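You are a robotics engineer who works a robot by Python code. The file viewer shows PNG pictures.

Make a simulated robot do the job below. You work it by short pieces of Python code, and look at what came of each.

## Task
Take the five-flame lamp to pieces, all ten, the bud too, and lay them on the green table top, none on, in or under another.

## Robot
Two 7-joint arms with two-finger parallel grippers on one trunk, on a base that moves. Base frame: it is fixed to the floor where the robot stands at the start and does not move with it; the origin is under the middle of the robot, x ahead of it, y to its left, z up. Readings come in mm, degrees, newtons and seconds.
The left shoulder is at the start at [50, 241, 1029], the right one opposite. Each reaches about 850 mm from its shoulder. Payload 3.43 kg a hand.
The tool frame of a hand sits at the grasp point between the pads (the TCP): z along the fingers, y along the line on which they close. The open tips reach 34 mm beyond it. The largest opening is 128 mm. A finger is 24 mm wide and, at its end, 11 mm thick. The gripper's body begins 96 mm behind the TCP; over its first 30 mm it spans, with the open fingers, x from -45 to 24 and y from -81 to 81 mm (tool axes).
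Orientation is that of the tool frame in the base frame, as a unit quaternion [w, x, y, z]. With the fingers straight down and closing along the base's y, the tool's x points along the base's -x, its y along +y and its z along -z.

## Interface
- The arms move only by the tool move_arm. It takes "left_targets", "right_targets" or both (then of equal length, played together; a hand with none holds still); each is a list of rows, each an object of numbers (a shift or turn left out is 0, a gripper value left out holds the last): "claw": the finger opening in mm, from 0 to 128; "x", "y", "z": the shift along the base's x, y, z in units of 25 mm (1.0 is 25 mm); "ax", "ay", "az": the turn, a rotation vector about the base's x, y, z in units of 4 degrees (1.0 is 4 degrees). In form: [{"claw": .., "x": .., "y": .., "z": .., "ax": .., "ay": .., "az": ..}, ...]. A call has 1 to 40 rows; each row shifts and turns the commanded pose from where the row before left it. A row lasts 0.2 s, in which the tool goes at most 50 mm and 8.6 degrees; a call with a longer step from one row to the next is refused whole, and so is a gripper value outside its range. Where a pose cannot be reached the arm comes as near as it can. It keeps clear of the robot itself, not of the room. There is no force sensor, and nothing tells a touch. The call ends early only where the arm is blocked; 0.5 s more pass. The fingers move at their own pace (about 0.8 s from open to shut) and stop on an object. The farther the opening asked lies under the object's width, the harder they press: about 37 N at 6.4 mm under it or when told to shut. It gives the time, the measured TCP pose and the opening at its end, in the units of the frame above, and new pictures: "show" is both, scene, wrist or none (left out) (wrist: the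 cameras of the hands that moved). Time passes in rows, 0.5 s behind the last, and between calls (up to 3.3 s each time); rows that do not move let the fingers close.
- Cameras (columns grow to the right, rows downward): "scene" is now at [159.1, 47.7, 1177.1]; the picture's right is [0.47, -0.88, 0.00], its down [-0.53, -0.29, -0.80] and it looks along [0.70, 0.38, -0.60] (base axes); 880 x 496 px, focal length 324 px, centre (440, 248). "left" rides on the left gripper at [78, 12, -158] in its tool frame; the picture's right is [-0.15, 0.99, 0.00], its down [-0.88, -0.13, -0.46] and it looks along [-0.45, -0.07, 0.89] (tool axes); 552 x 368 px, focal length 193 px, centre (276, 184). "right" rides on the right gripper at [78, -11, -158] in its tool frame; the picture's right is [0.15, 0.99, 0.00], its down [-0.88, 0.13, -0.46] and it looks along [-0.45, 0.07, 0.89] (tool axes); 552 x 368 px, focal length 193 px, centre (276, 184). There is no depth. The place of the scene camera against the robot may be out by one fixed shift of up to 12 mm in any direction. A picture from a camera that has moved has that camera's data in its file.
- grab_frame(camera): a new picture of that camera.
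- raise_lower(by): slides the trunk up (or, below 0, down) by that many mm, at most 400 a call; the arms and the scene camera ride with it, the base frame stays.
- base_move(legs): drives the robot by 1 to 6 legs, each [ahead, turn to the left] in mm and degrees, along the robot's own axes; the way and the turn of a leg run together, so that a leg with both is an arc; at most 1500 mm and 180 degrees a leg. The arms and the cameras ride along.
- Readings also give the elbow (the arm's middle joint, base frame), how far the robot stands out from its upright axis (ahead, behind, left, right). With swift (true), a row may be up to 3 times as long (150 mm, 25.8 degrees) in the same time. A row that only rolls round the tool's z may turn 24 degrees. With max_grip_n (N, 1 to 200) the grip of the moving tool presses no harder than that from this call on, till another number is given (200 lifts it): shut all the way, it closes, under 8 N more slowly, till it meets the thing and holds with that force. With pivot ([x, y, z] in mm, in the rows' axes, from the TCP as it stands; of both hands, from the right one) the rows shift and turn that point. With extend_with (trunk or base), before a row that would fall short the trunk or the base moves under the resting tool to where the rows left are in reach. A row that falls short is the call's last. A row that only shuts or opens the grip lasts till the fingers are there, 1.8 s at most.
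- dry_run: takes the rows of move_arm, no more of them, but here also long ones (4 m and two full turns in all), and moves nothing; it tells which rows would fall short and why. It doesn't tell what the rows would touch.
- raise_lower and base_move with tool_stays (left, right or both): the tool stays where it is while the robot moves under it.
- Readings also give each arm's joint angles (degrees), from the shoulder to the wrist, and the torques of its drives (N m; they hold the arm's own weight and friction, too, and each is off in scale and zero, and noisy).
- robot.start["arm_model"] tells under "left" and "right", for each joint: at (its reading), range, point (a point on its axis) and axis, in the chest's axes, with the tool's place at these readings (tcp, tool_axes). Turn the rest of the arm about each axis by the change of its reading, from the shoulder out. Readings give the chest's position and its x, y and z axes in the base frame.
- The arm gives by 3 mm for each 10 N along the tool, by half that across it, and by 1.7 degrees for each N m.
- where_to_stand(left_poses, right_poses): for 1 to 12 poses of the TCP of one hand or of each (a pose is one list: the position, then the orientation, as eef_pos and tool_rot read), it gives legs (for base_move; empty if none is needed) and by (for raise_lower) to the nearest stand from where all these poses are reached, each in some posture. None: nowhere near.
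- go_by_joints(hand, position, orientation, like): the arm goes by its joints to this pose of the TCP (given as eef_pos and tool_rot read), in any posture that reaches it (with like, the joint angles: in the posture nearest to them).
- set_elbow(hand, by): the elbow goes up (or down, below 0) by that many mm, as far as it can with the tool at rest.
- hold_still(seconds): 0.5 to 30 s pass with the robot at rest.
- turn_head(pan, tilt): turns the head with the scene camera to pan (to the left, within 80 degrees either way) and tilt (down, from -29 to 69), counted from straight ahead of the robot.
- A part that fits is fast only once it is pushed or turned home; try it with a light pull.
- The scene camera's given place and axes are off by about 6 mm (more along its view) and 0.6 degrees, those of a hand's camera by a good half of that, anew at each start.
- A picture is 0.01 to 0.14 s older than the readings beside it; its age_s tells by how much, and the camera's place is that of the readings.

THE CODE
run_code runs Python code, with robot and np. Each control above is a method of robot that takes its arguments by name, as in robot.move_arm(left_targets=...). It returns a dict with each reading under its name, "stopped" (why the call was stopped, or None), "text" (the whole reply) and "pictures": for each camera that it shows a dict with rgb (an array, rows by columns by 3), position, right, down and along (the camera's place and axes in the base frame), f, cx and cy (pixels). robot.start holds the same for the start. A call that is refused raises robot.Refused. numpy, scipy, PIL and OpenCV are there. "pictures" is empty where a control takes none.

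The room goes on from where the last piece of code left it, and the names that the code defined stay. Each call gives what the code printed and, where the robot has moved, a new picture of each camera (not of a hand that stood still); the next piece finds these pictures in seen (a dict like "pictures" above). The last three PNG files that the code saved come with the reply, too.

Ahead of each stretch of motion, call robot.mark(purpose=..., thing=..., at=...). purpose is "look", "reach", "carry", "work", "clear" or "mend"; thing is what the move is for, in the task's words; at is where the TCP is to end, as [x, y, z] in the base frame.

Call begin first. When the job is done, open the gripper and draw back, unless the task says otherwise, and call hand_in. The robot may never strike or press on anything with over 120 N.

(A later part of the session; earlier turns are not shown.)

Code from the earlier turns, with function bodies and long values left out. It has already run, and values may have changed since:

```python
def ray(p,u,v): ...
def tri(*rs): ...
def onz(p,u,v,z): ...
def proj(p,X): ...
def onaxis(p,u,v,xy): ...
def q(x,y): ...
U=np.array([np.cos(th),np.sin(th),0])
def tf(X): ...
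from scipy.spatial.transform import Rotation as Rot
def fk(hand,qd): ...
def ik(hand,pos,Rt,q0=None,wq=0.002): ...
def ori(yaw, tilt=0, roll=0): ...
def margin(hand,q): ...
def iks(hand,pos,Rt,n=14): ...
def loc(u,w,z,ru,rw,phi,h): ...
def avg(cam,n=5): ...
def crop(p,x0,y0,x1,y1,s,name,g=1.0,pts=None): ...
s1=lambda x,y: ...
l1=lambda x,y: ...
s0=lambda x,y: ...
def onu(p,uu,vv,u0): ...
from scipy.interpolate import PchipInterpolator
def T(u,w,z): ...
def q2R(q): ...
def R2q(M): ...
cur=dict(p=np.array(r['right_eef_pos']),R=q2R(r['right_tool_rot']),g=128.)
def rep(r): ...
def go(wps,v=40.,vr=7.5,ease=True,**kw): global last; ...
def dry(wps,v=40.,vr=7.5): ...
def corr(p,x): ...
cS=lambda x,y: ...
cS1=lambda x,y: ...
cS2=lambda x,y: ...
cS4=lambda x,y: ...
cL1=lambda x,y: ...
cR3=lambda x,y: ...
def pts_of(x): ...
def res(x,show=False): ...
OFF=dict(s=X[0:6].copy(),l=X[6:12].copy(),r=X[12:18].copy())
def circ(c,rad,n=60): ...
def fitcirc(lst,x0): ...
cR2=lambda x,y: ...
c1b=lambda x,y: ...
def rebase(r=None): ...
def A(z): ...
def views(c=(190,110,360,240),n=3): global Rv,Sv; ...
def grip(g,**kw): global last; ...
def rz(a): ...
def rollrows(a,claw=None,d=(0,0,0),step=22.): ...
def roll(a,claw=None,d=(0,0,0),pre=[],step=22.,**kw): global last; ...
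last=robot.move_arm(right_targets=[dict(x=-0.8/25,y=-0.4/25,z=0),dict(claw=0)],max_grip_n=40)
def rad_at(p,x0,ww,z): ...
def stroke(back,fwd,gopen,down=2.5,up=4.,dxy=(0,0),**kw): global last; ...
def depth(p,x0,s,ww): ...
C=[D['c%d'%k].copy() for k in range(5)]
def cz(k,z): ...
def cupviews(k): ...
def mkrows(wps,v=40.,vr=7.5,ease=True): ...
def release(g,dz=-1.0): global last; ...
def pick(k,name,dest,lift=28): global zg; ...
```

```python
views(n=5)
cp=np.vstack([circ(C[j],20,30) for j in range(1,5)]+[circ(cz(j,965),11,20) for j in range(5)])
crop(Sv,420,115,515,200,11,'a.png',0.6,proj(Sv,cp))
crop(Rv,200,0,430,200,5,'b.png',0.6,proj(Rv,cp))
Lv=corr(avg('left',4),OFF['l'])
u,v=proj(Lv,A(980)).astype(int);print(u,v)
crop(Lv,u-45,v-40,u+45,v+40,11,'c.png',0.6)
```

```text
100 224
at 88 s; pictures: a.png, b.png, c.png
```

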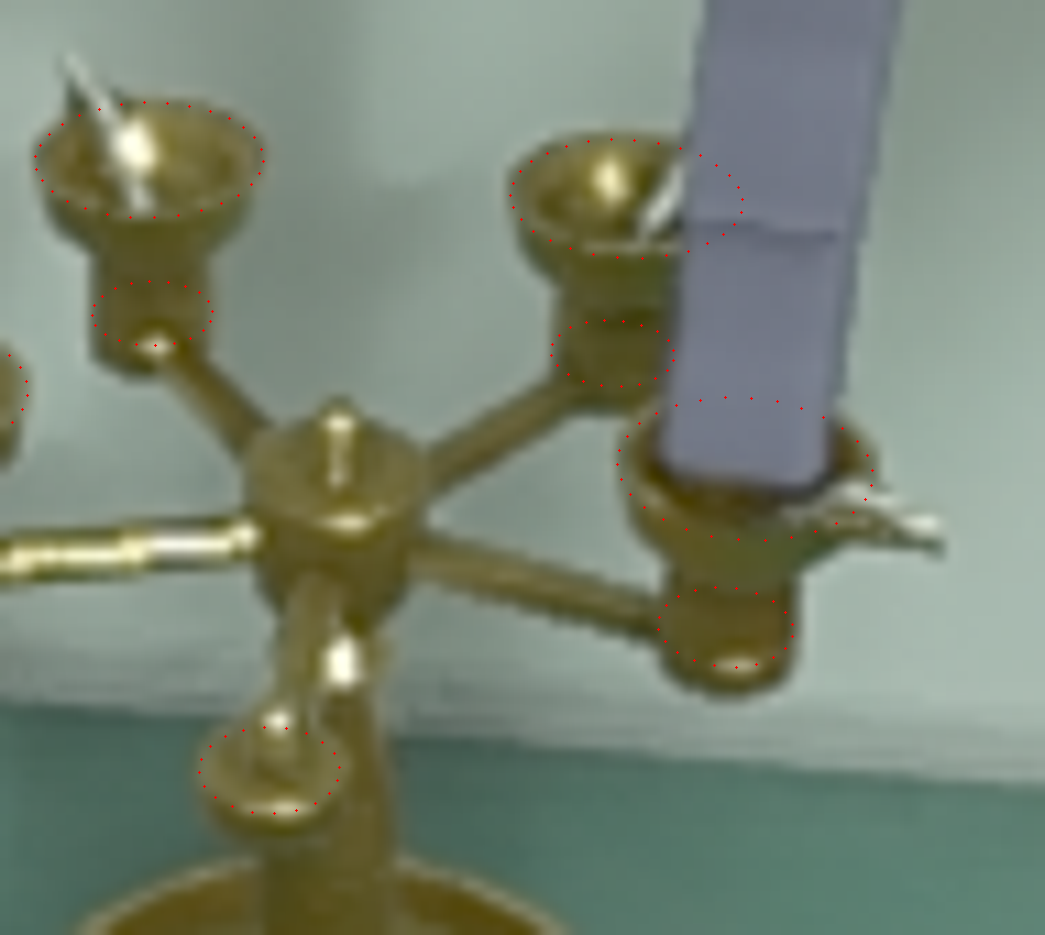

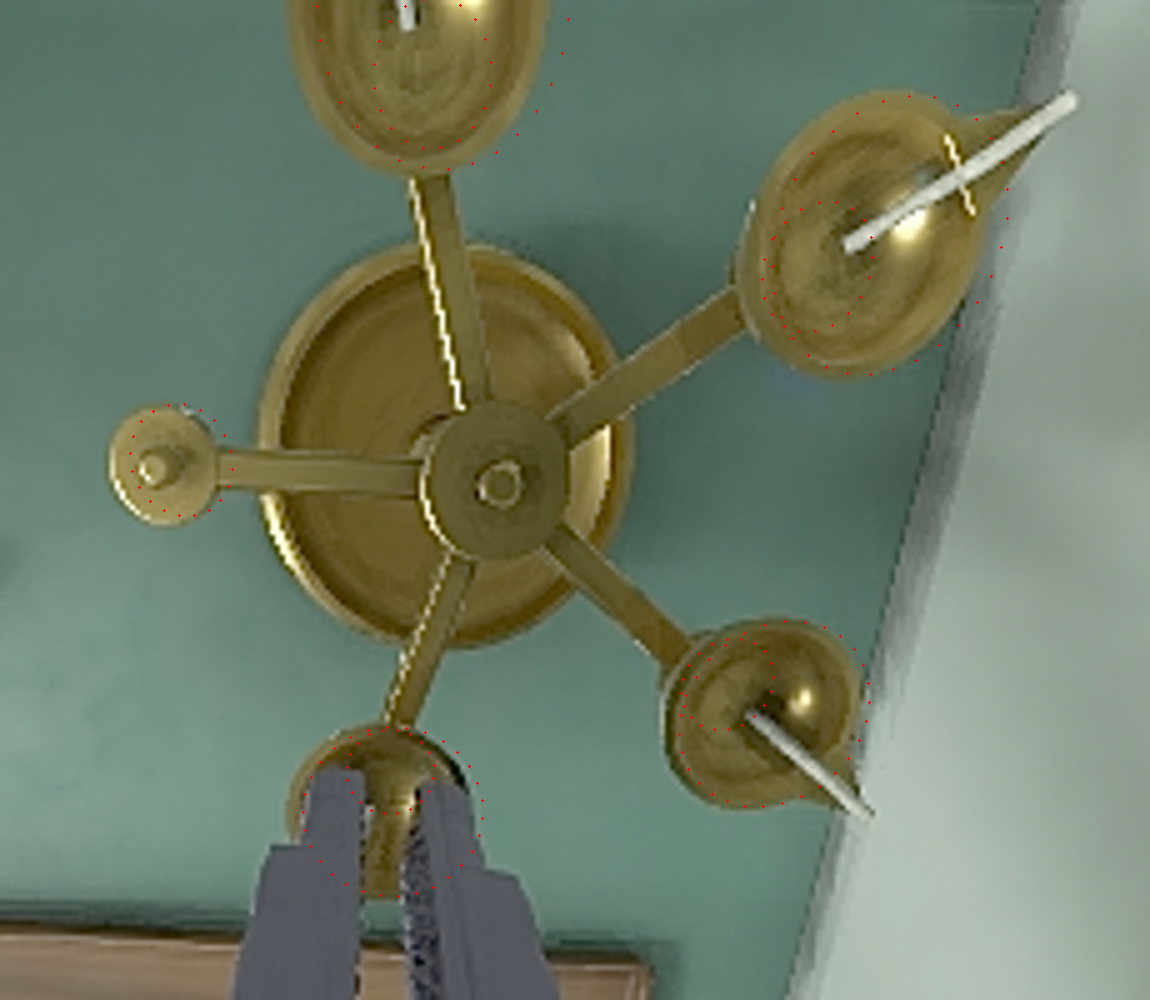

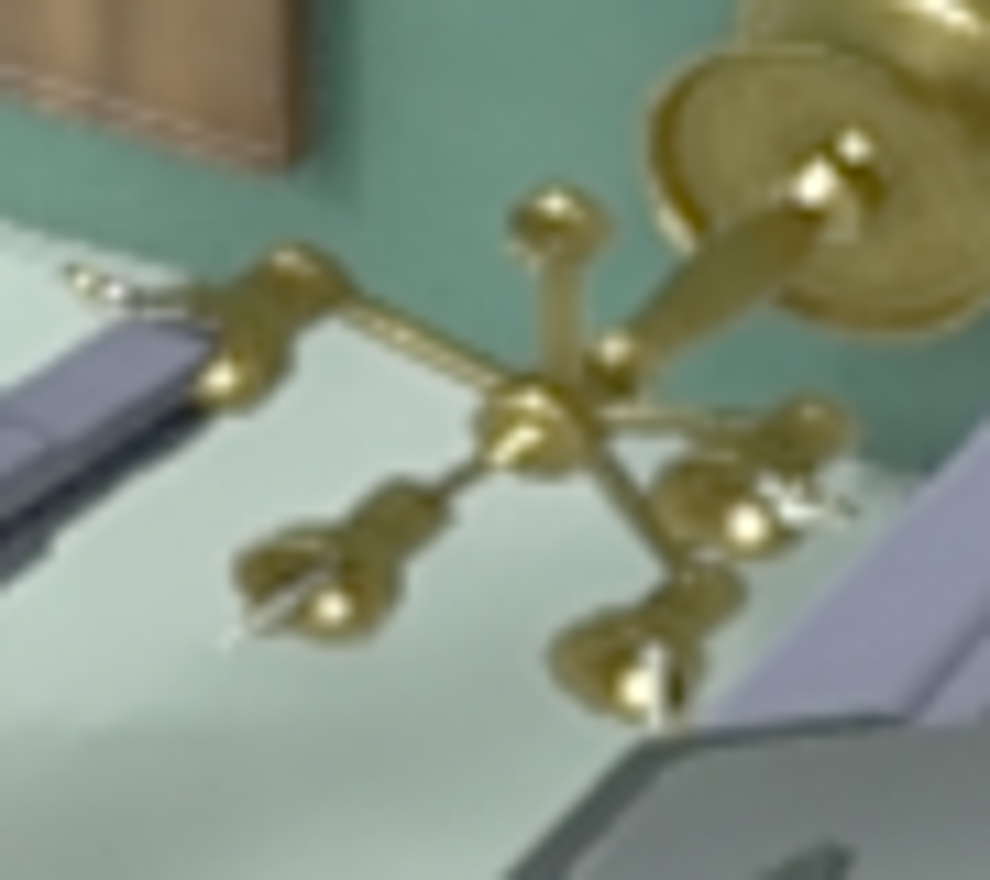

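```python
print('wick end',onz(Sv,420+943/11,115+527/11,997.5)-C[1])
robot.mark(purpose="mend",thing="right cup of the lamp",at=cz(1,1008).tolist())
grip(54)
go([(cz(1,1030),ori(-92),54,14),(cz(1,1008),ori(-100),54,14)],vr=8)
cupviews(1)
```

```text
wick end [ -2.04 -34.64   2.52]
t 89.1 stopped None tcp [ 766.2  327.2 1038.4] tf [ 332.36 -208.79 1038.4 ] err [ 0.22 -0.07  0.4 ] [ 0.35 -0.11 -0.18] grip 54.2
   q [111.2, 36.9, -110.5, 66.7, -71.7, 89.7, -26.5] tq [16.41, -0.92, 4.56, -1.86, -0.06, -0.05, 0.01] elbow tf [ 150.47 -451.81 1265.5 ] chest [196.0, 30.4, 1179.2]
t 90.7 stopped None tcp [ 766.9  327.5 1007.2] tf [ 333.13 -208.81 1007.2 ] err [ 0.92  0.23 -0.8 ] [ 0.15 -0.18 -0.07] grip 54.2
   q [110.4, 36.9, -114.7, 68.3, -70.6, 85.0, 1.8] tq [16.19, -1.0, 4.42, -2.24, -0.04, -0.03, 0.01] elbow tf [ 152.36 -449.38 1265.9 ] chest [196.0, 30.4, 1179.2]
at 91 s; pictures: scene, right, a.png, b.png
```

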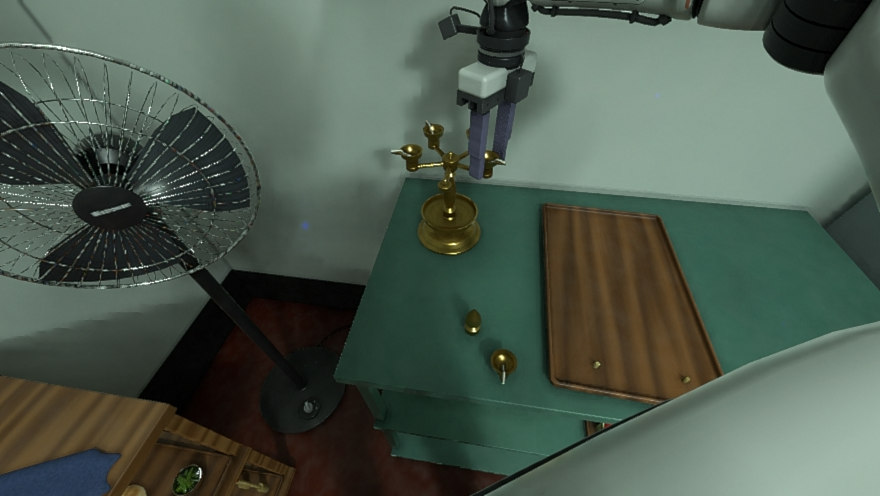

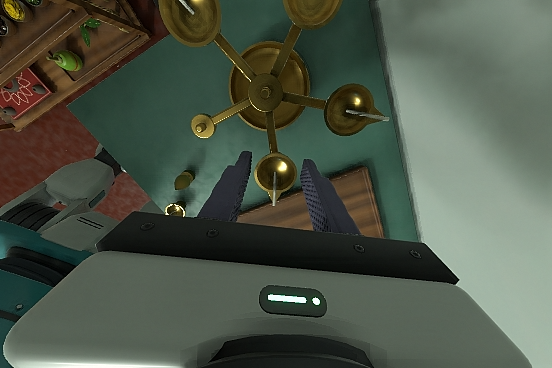

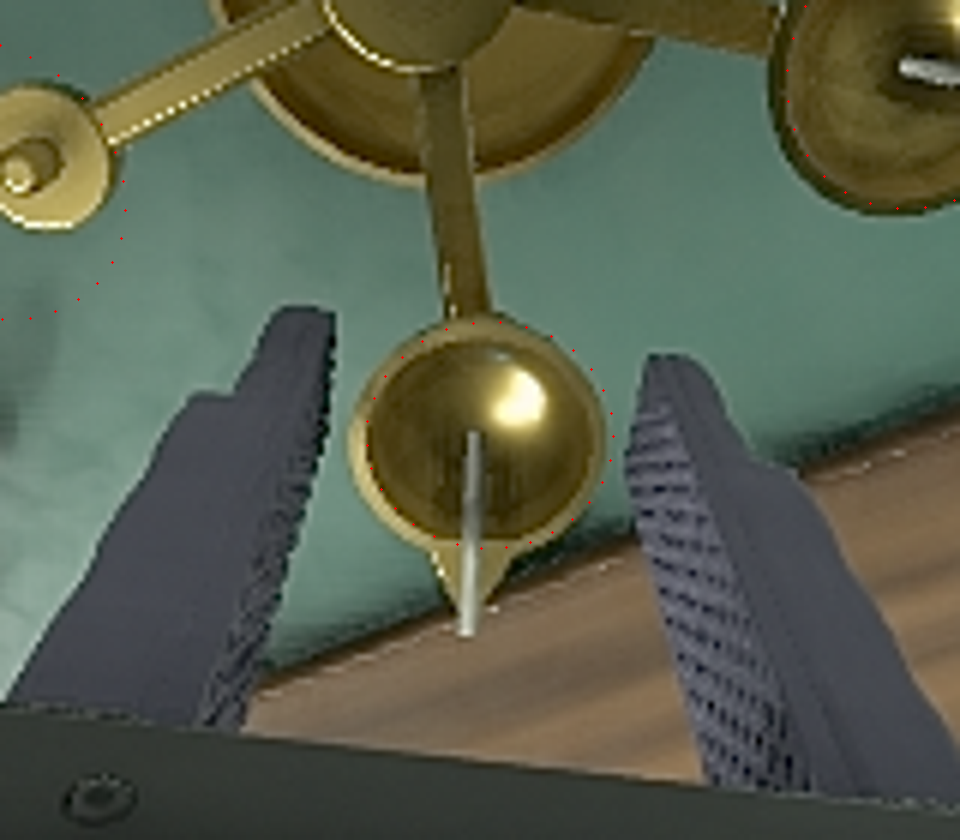

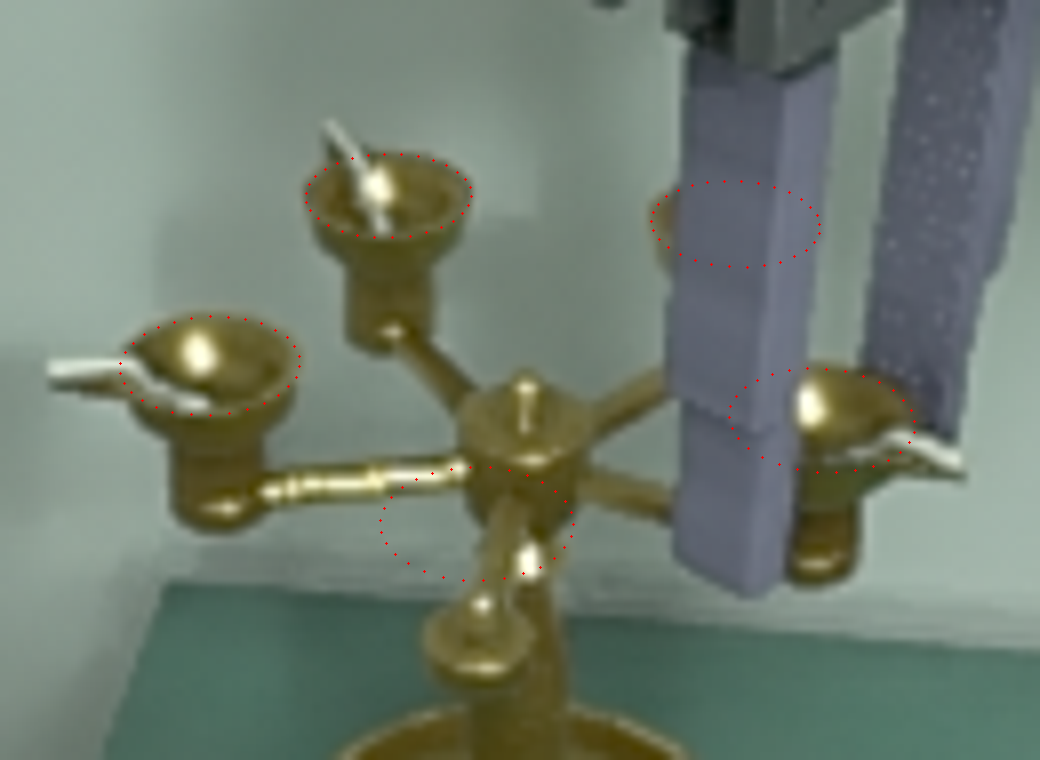

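```python
def gripat(dy,dx=0,dz=0,n=30):
    global last
    d=cur['R']@np.array([dx,dy,0])+[0,0,dz]
    last=robot.move_arm(right_targets=[dict(x=d[0]/25,y=d[1]/25,z=d[2]/25),dict(claw=0.)],max_grip_n=n);cur['p']=cur['p']+d;cur['g']=0;rep(last)
robot.mark(purpose="work",thing="right cup of the lamp",at=cz(1,1014).tolist())
gripat(-1.4,n=30)
Rh=corr(avg('right',2),OFF['r']);crop(Rh,196,100,356,240,6,'c.png',0.7)
go([(cur['p']+[0,0,6],cur['R'],0,4)])
cupviews(1)
```

```text
t 91.8 stopped None tcp [ 764.9  326.3 1007.1] tf [ 330.81 -209.06 1007.1 ] err [ 0.3  -1.21 -0.9 ] [ 0.15 -0.18 -0.07] grip 40.4
   q [110.5, 36.9, -114.7, 68.6, -70.6, 85.0, 2.1] tq [16.68, -0.46, 4.91, -1.31, -0.06, -0.21, -0.01] elbow tf [ 152.35 -450.36 1259.2 ] chest [196.0, 30.4, 1179.2]
t 92.9 stopped None tcp [ 765.1  327.1 1013.3] tf [ 331.32 -208.42 1013.3 ] err [ 0.5  -0.41 -0.7 ] [ 0.15 -0.18 -0.07] grip 40.4
   q [110.9, 36.8, -114.4, 68.3, -70.5, 85.7, 2.0] tq [17.43, -0.69, 4.92, -1.98, -0.01, 0.03, -0.07] elbow tf [ 150.76 -448.54 1262.1 ] chest [196.0, 30.4, 1179.2]
at 93 s; pictures: scene, right, c.png, a.png, b.png
```

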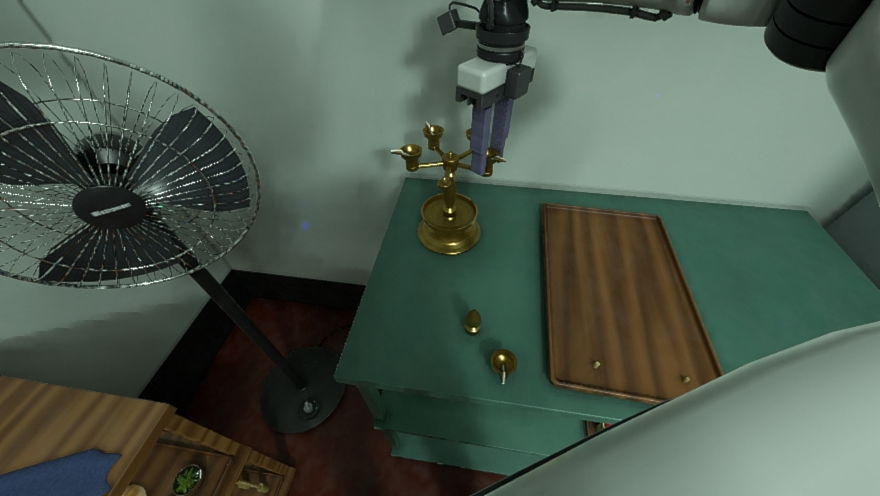

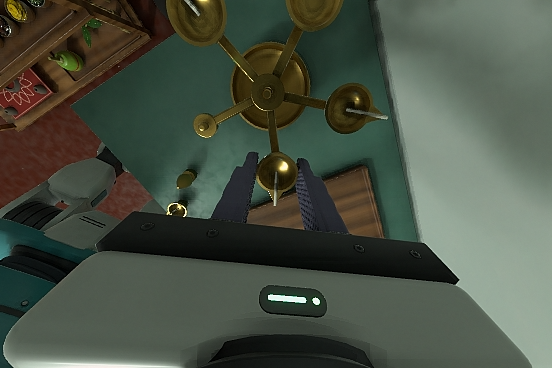

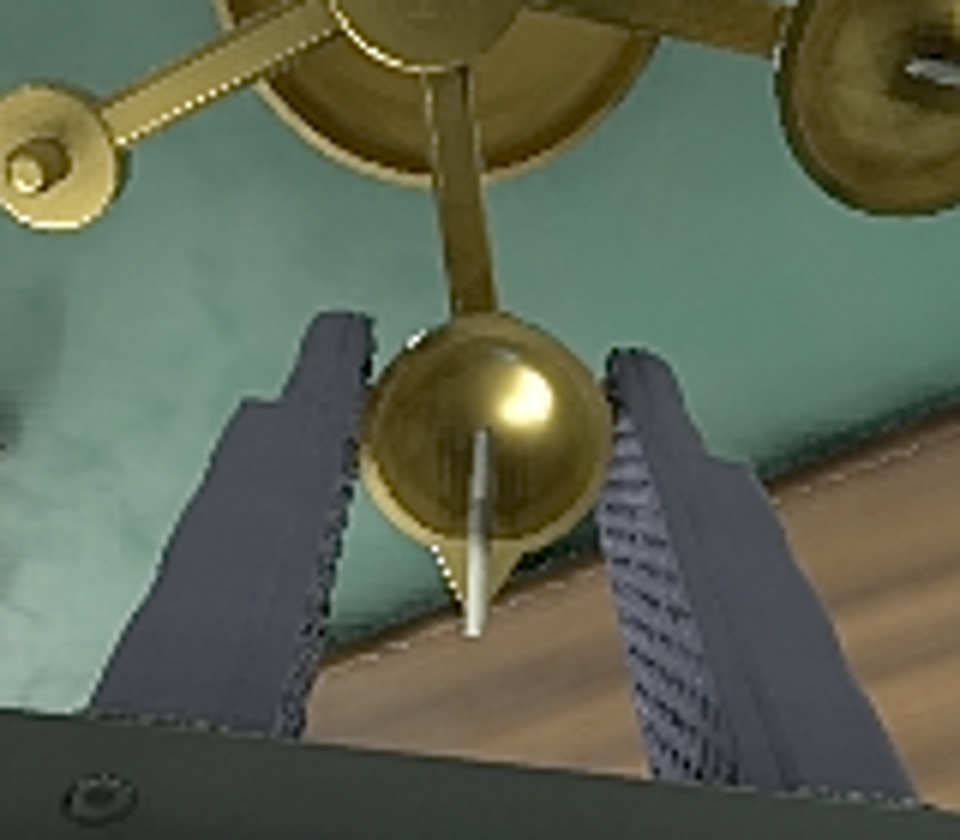

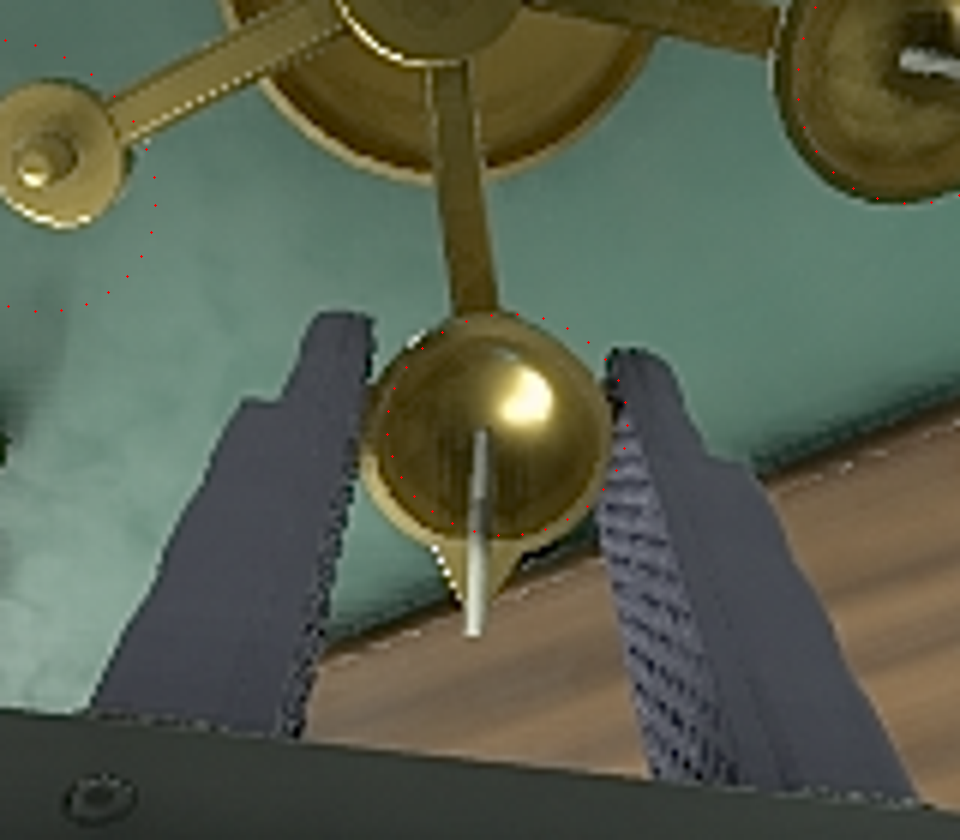

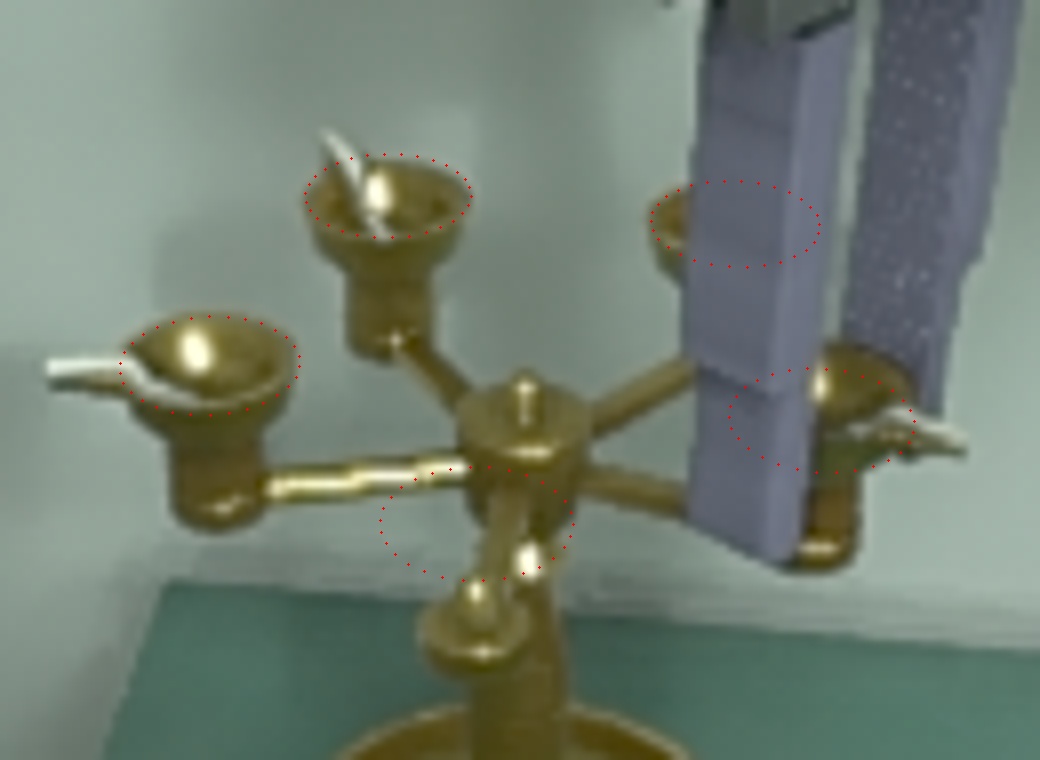

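```python
def lean(dirdeg,th):
    a=np.radians(dirdeg);return Rot.from_rotvec(np.radians(th)*np.array([-np.sin(a),np.cos(a),0])).as_matrix()
Ml=lean(59,2.3);piv=cz(1,953.)
p1=piv+Ml@(cur['p']-piv);n1=Ml@np.array([0,0,1.])
print(p1-cur['p'])
go([(p1+2*n1,Ml@rz(6)@cur['R'],0,3),(p1+8*n1,Ml@rz(18)@cur['R'],0,3)],vr=5)
cupviews(1)
```

```text
[ 1.26  2.1  -0.03]
t 94.4 stopped None tcp [ 766.   330.4 1022.1] tf [ 333.52 -205.8  1022.1 ] err [-0.02  0.52  0.14] [0.34 0.08 0.18] grip 40.4
   q [109.6, 34.7, -112.0, 63.2, -70.1, 89.8, -18.3] tq [16.6, -0.22, 4.63, -1.6, 0.01, -0.05, -0.05] elbow tf [ 155.3 -439.4 1263. ] chest [196.0, 30.5, 1179.2]
at 94 s; pictures: scene, right, a.png, b.png
```

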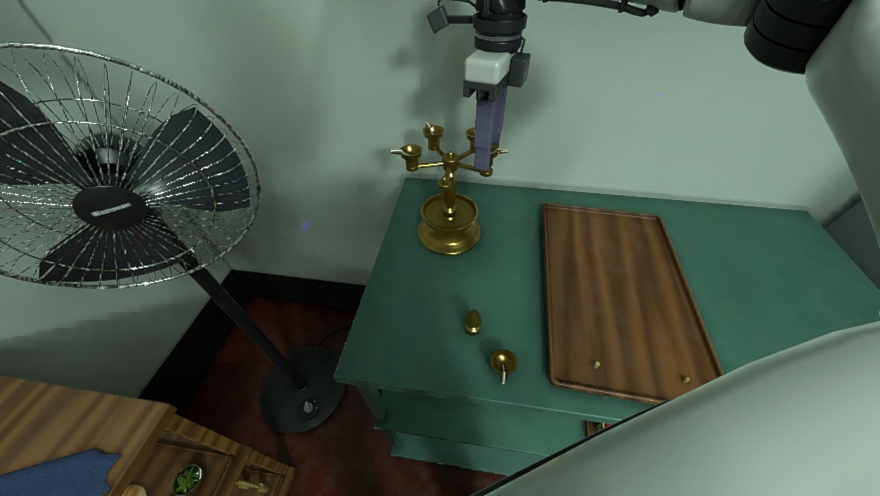

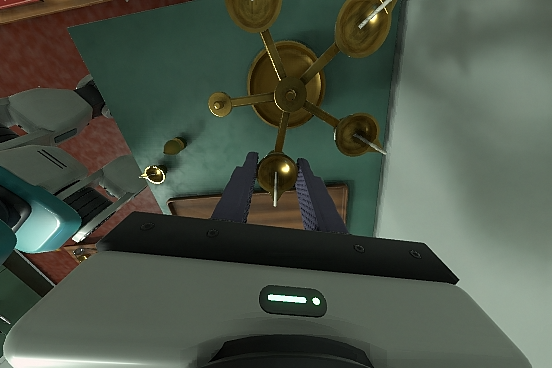

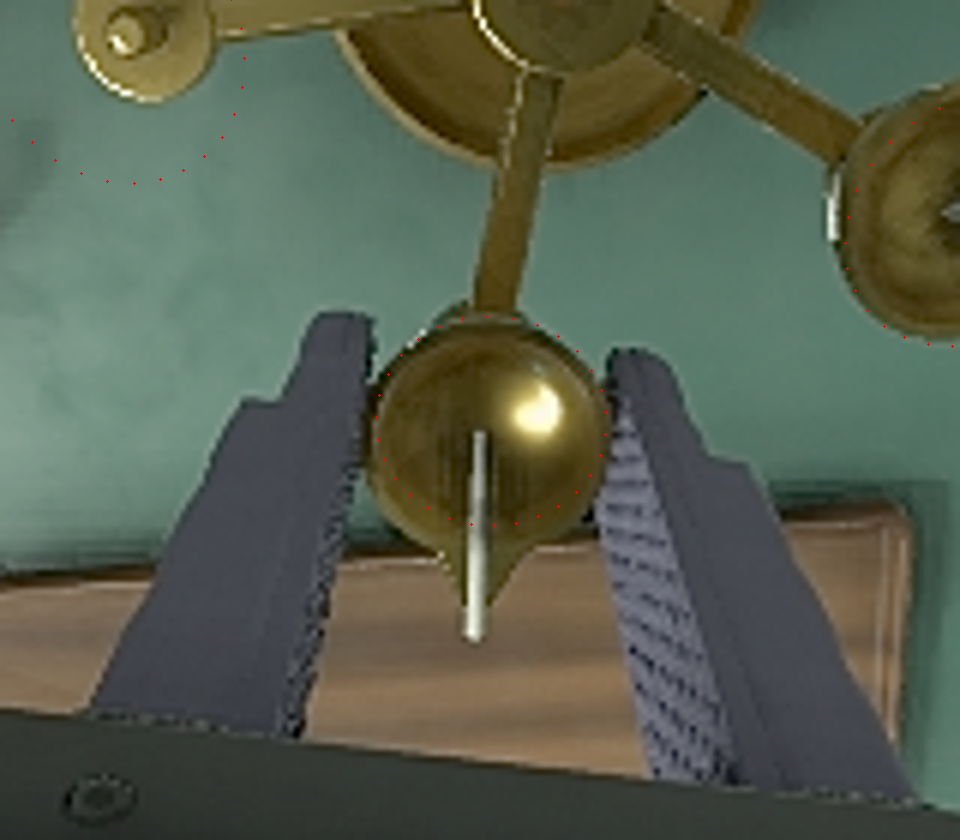

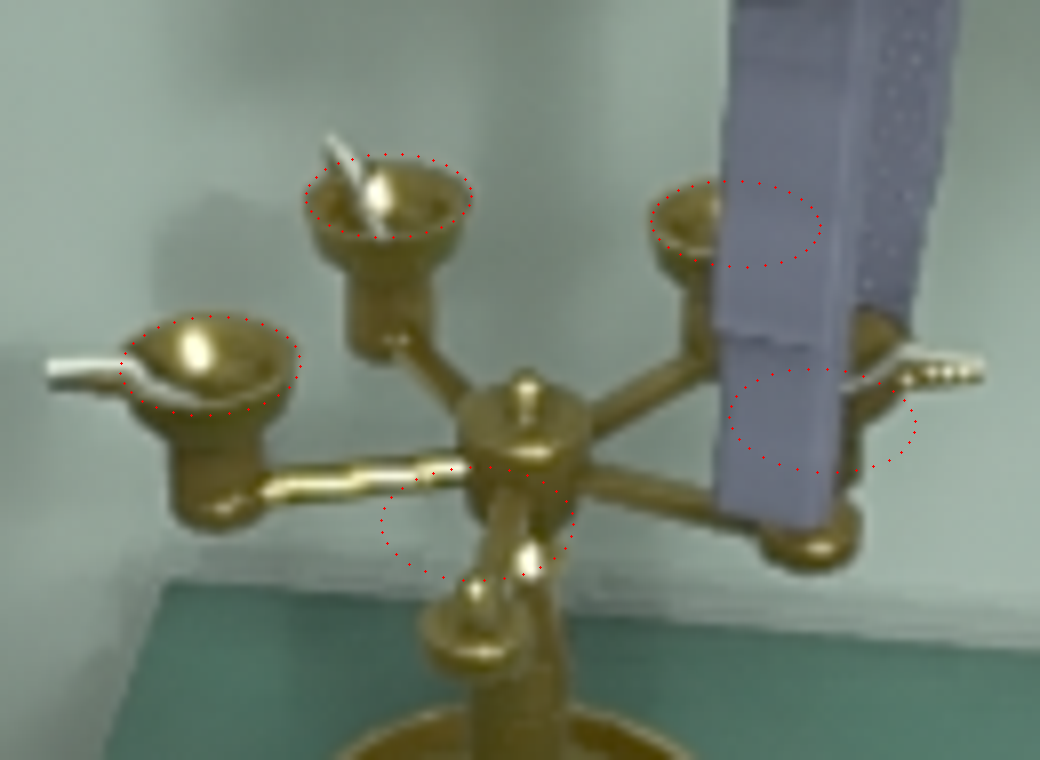

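```python
robot.mark(purpose="carry",thing="right cup of the lamp",at=T(125,-282,820).tolist())
go([(cur['p']+7*n1,cur['R'],0,5),(cur['p']+20*n1,cur['R'],0,12),(T(255,-250,1030),ori(-76),0),(T(140,-282,915),ori(-66),0),(T(125,-282,848),ori(-65),0,28),(T(125,-282,825),ori(-65),0,14),(T(125,-282,818.5),ori(-65),0,5)])
views(n=2)
crop(Sv,385,105,515,200,8,'b.png',0.65,proj(Sv,cp))
```

```text
t 98.1 stopped None tcp [609.4 171.6 818.3] tf [ 124.89 -284.63  818.3 ] err [ 1.   -2.43 -0.2 ] [0.57 0.04 0.07] grip 40.4
   q [96.3, 57.9, -123.5, 122.3, -103.2, 64.1, 6.1] tq [8.71, -0.05, 3.86, 0.02, -0.05, -0.39, -0.06] elbow tf [ 136.05 -553.27 1188.8 ] chest [195.6, 30.1, 1179.4]
at 98 s; pictures: scene, right, b.png
```

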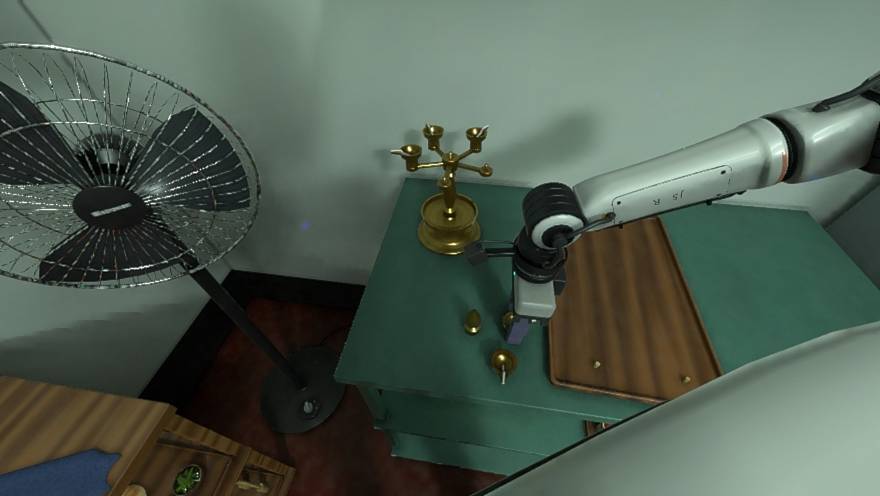

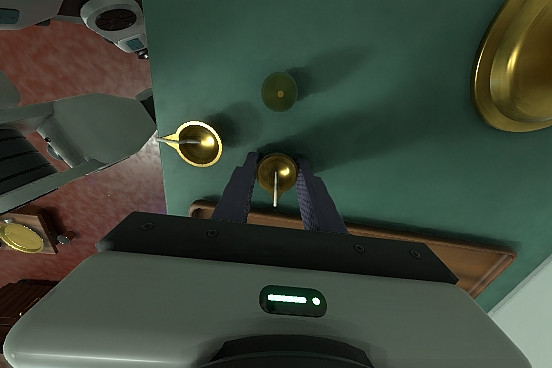

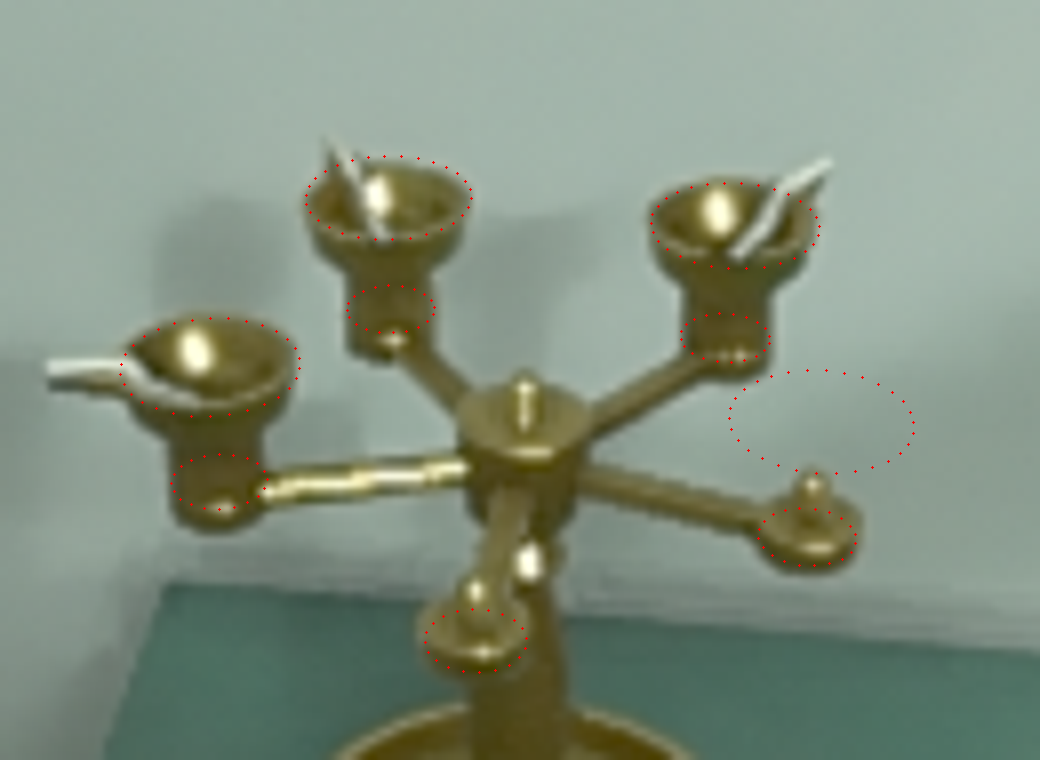

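```python
robot.mark(purpose="clear",thing="right cup of the lamp",at=T(125,-283,870).tolist())
release(53,dz=0.0)
d59=np.array([np.cos(np.radians(59)),np.sin(np.radians(59)),0])
pivc=A(950)+13*d59;M3=lean(59,2.8)
rim3=pivc+M3@(C[3]-pivc);print(rim3-C[3])
Rg3=M3@ori(50,20);g3=rim3-13*Rg3[:,2]
wp=[(T(125,-283,868),ori(-65),54,22),(T(165,-250,960),ori(-30,5),54),(T(280,-175,1052),ori(18,13),54),(g3-45*Rg3[:,2],Rg3,54),(g3,Rg3,54,18)]
dry(wp,vr=8)
robot.mark(purpose="reach",thing="far left cup of the lamp",at=g3.tolist())
go(wp,vr=8)
def cupviews2(rim,M=np.eye(3)):
    views()
    c=rim+(circ([0,0,0],20.5,30))@M.T
    tcp=np.array(last['right_eef_pos']);Rt_=q2R(last['right_tool_rot'])
    ideal=tcp+13*Rt_[:,2]+(circ([0,0,0],20.5,30))@M.T
    crop(Rv,196,100,356,240,6,'a.png',0.7,proj(Rv,ideal))
    crop(Sv,385,105,515,200,8,'b.png',0.65,proj(Sv,c))
cupviews2(rim3,M3)
```

```text
t 98.9 stopped None tcp [609.8 172.8 817.3] tf [ 125.75 -283.71  817.3 ] err [ 1.4  -1.23 -1.2 ] [0.47 0.11 0.07] grip 52.6
   q [96.0, 57.8, -123.6, 122.2, -103.4, 63.9, 6.2] tq [10.44, -0.32, 4.3, 0.69, -0.07, -0.07, 0.02] elbow tf [ 137.79 -555.72 1186.8 ] chest [195.9, 30.4, 1179.2]
[ 1.1   1.82 -2.89]
25 every row is in reach
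t 104.4 stopped None tcp [ 794.7  456.5 1003.6] tf [ 412.29 -103.23 1003.6 ] err [-0.27 -2.11 -0.9 ] [-0.12  0.25  0.06] grip 53.3
   q [99.4, 21.1, -102.2, 45.1, -86.0, 75.2, -151.3] tq [19.08, 0.27, 3.68, -1.48, -0.2, -0.35, -0.04] elbow tf [ 154.78 -361.56 1227.9 ] chest [196.3, 29.8, 1180.3]
at 104 s; pictures: scene, right, a.png, b.png
```

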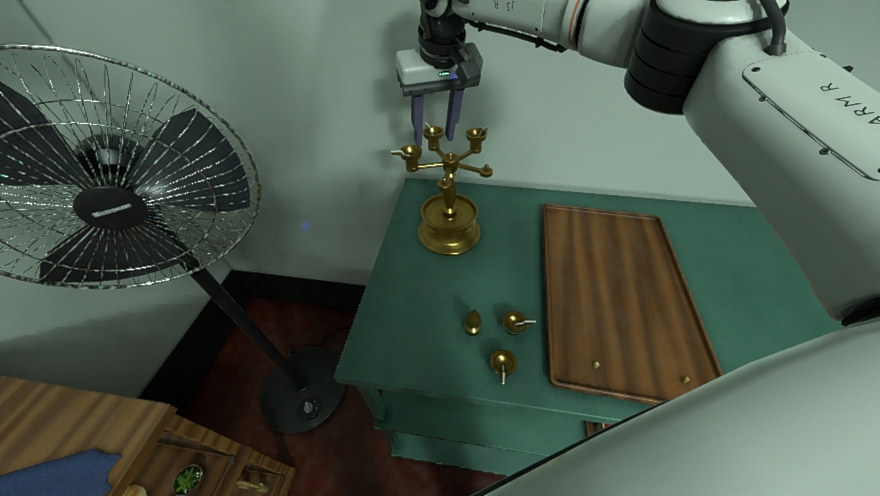

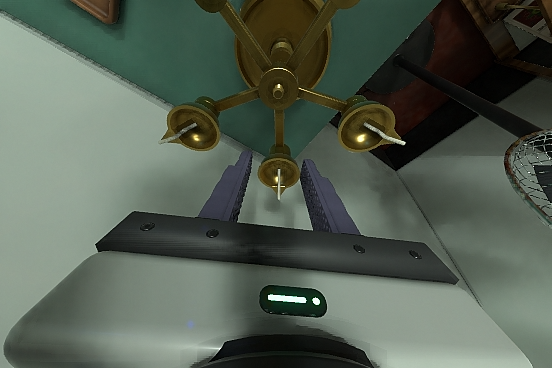

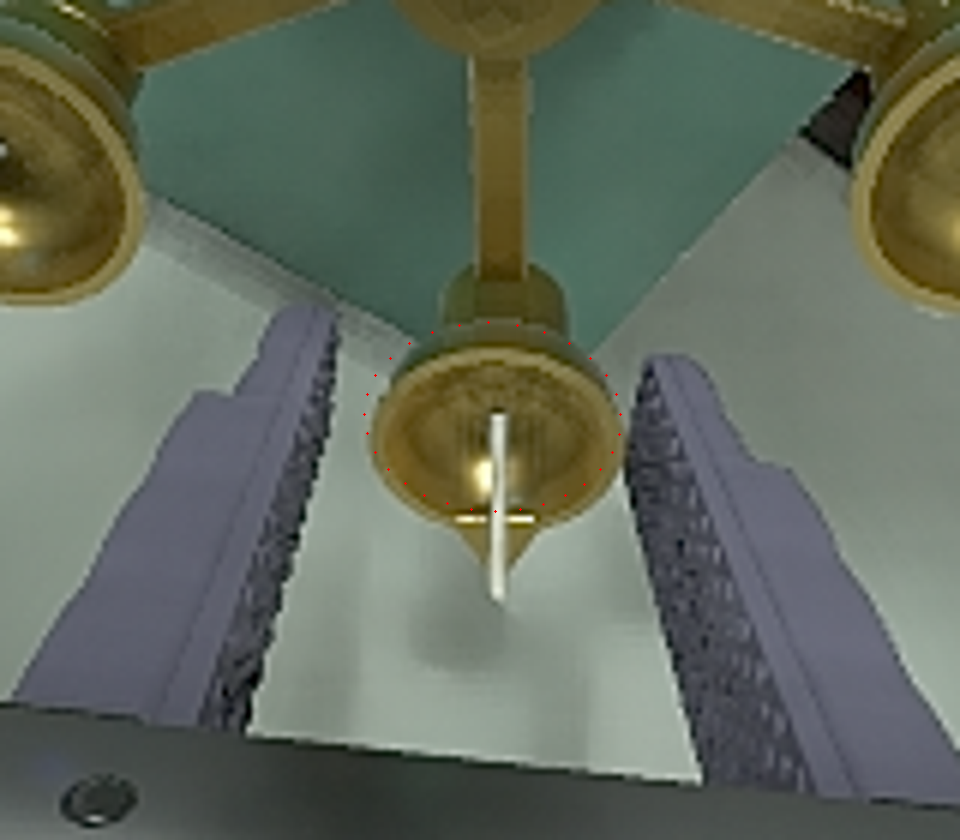

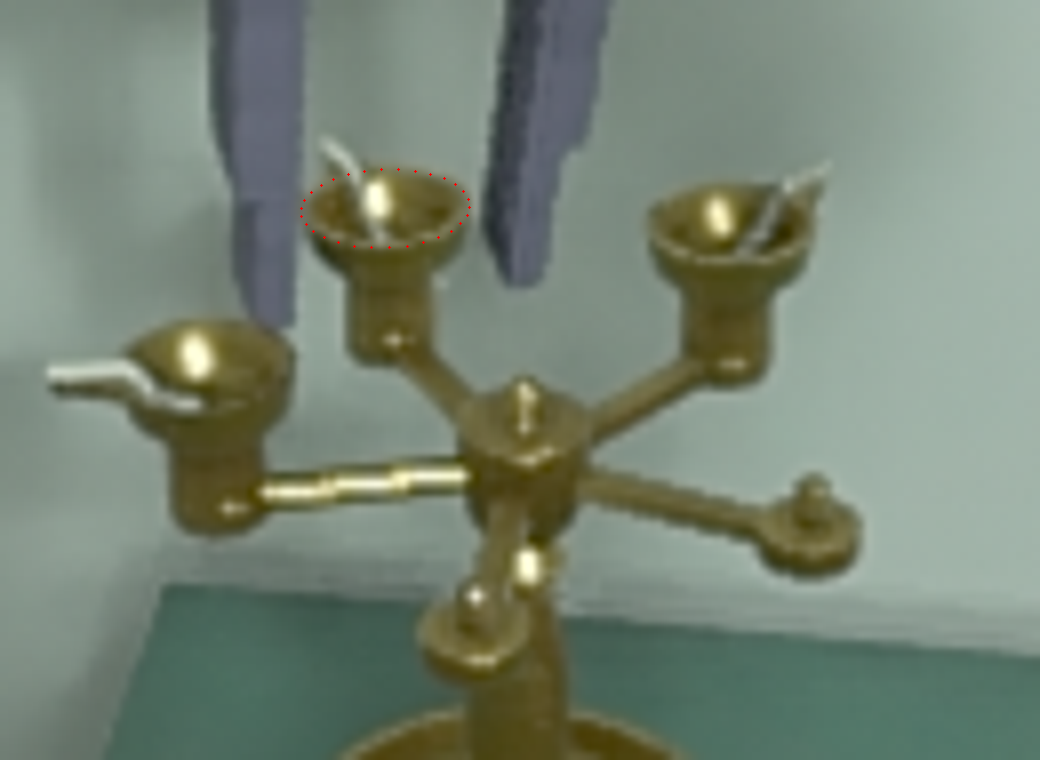

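```python
robot.mark(purpose="work",thing="far left cup of the lamp",at=(g3+[0,0,12]).tolist())
gripat(1.4,dx=-1.5,n=30)
zg=last['right_eef_pos'][2]
Mi=M3.T
p1=pivc+Mi@(cur['p']-pivc);R1_=Mi@cur['R'];ax3=p1+13*R1_[:,2]
def tw(p,R_,axp,a,dz): 
    q=axp+rz(a)@(p-axp);return q+[0,0,dz],rz(a)@R_
pa,Ra=tw(p1,R1_,ax3,-5,2);pb,Rb_=tw(p1,R1_,ax3,-15,9)
go([(pa,Ra,0,3),(pb,Rb_,0,3)],vr=5)
cupviews2(C[3])
```

```text
t 105.7 stopped None tcp [ 794.7  461.  1002.5] tf [ 414.17  -99.14 1002.5 ] err [-0.12  0.39 -2.43] [-0.13  0.24  0.17] grip 40.4
   q [99.3, 20.5, -102.1, 44.1, -85.9, 75.2, -151.7] tq [19.05, 0.23, 3.91, -1.4, -0.16, -0.31, -0.06] elbow tf [ 157.83 -357.79 1225.4 ] chest [196.4, 29.8, 1180.3]
t 107.3 stopped None tcp [ 793.6  457.7 1016.9] tf [ 411.79 -101.68 1016.9 ] err [ 0.98 -1.41  0.19] [-0.01  0.32 -0.01] grip 40.4
   q [101.6, 20.4, -104.4, 48.4, -89.5, 76.1, -131.9] tq [19.68, -0.45, 4.19, -2.0, -0.26, -0.23, -0.03] elbow tf [ 152.86 -354.73 1238.3 ] chest [196.5, 29.8, 1180.3]
at 107 s; pictures: scene, right, a.png, b.png
```

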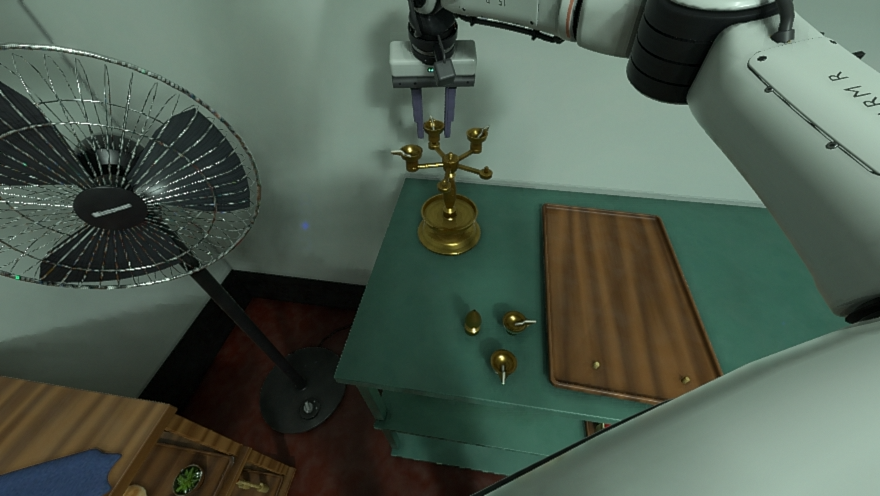

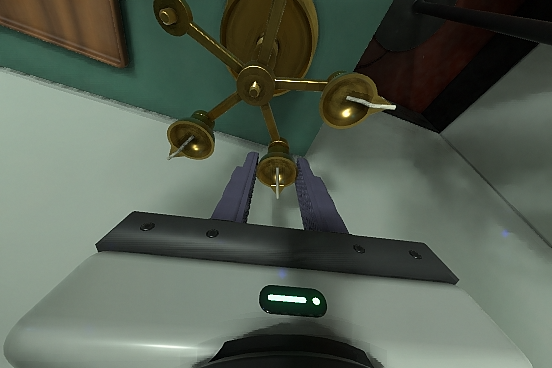

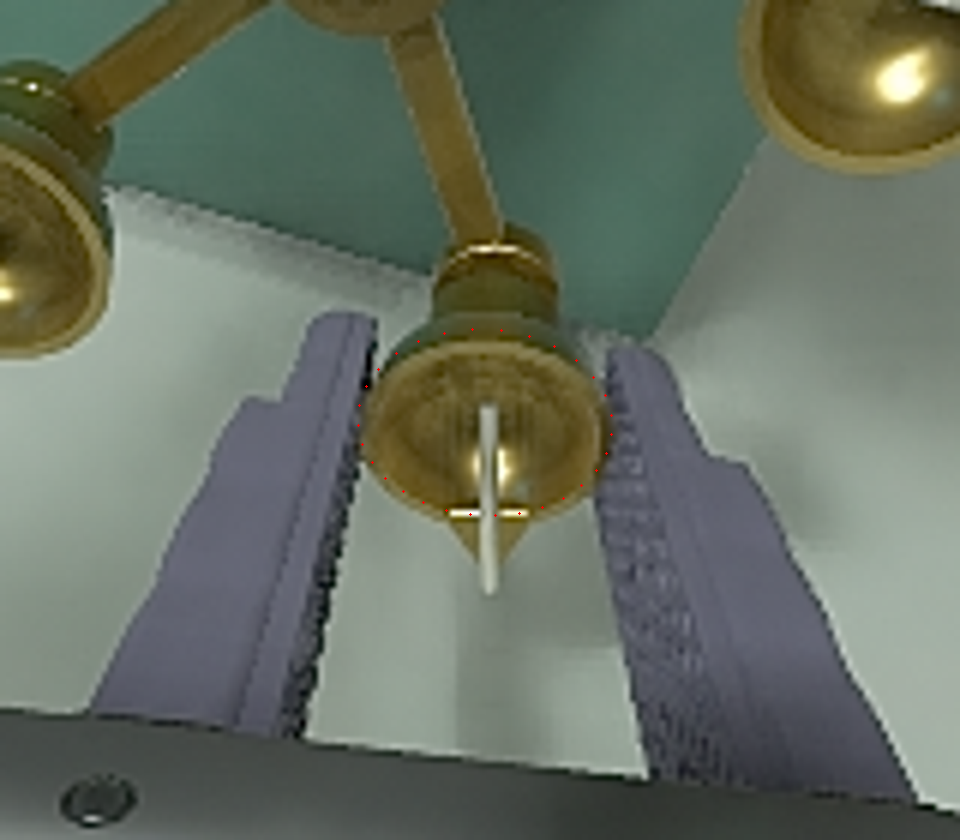

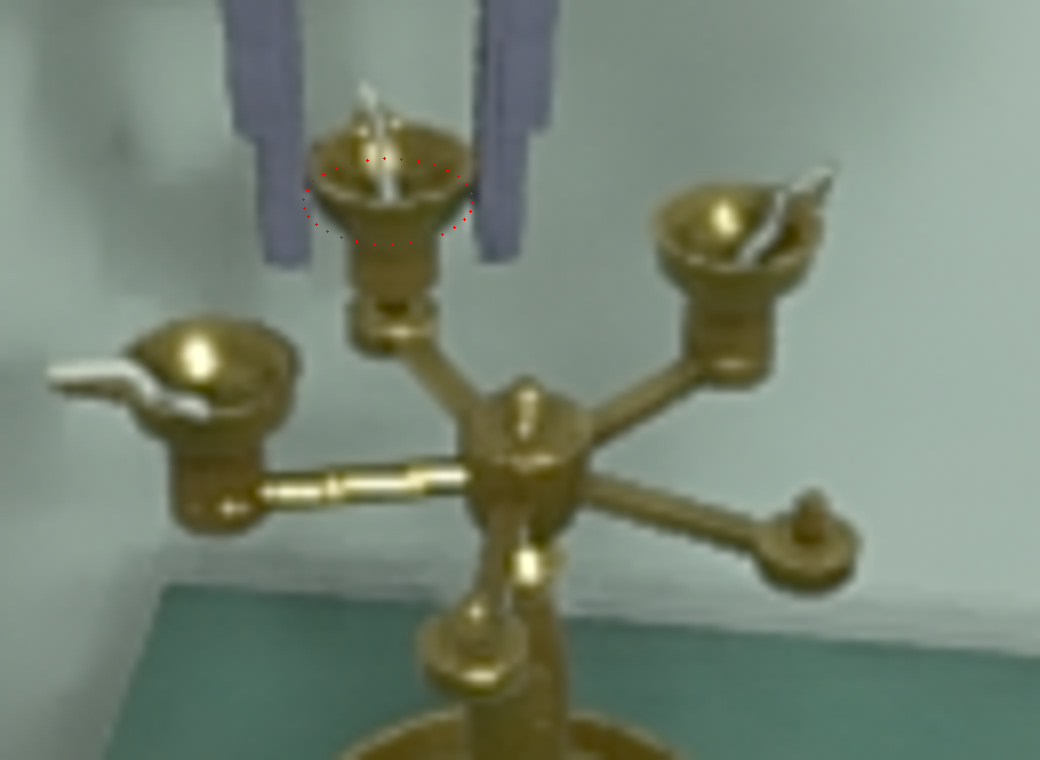

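```python
Rc_=cur['R'].copy();p=cur['p'].copy()
def tcpfor(u,w,z,R_): 
    q=T(u,w,z)-13*R_[:,2];q[2]=z;return q
robot.mark(purpose="carry",thing="far left cup of the lamp",at=tcpfor(52,-188,819,Rc_).tolist())
wp=[(p+[0,0,7],Rc_,0,5),(p+[0,0,32],Rc_,0,13),(T(255,-148,1045),Rc_,0),(T(75,-184,915),Rc_,0),(tcpfor(52,-188,850,Rc_),Rc_,0,28),(tcpfor(52,-188,825,Rc_),Rc_,0,14),(tcpfor(52,-188,818,Rc_),Rc_,0,5)]
x=dry(wp)
if 'every row is in reach' in x['text']: go(wp)
```

```text
21 every row is in reach
t 111.7 stopped None tcp [500.2 225.4 818.3] tf [  48.16 -190.12  818.3 ] err [ 1.04 -0.98  0.3 ] [0.07 0.09 0.01] grip 40.4
   q [91.9, 26.9, -124.0, 132.2, -128.1, 78.2, -45.4] tq [9.71, -0.3, 3.74, 0.7, -0.32, -0.64, 0.02] elbow tf [ 161.52 -389.97 1174.5 ] chest [197.5, 29.4, 1177.7]
at 112 s; pictures: scene, right
```

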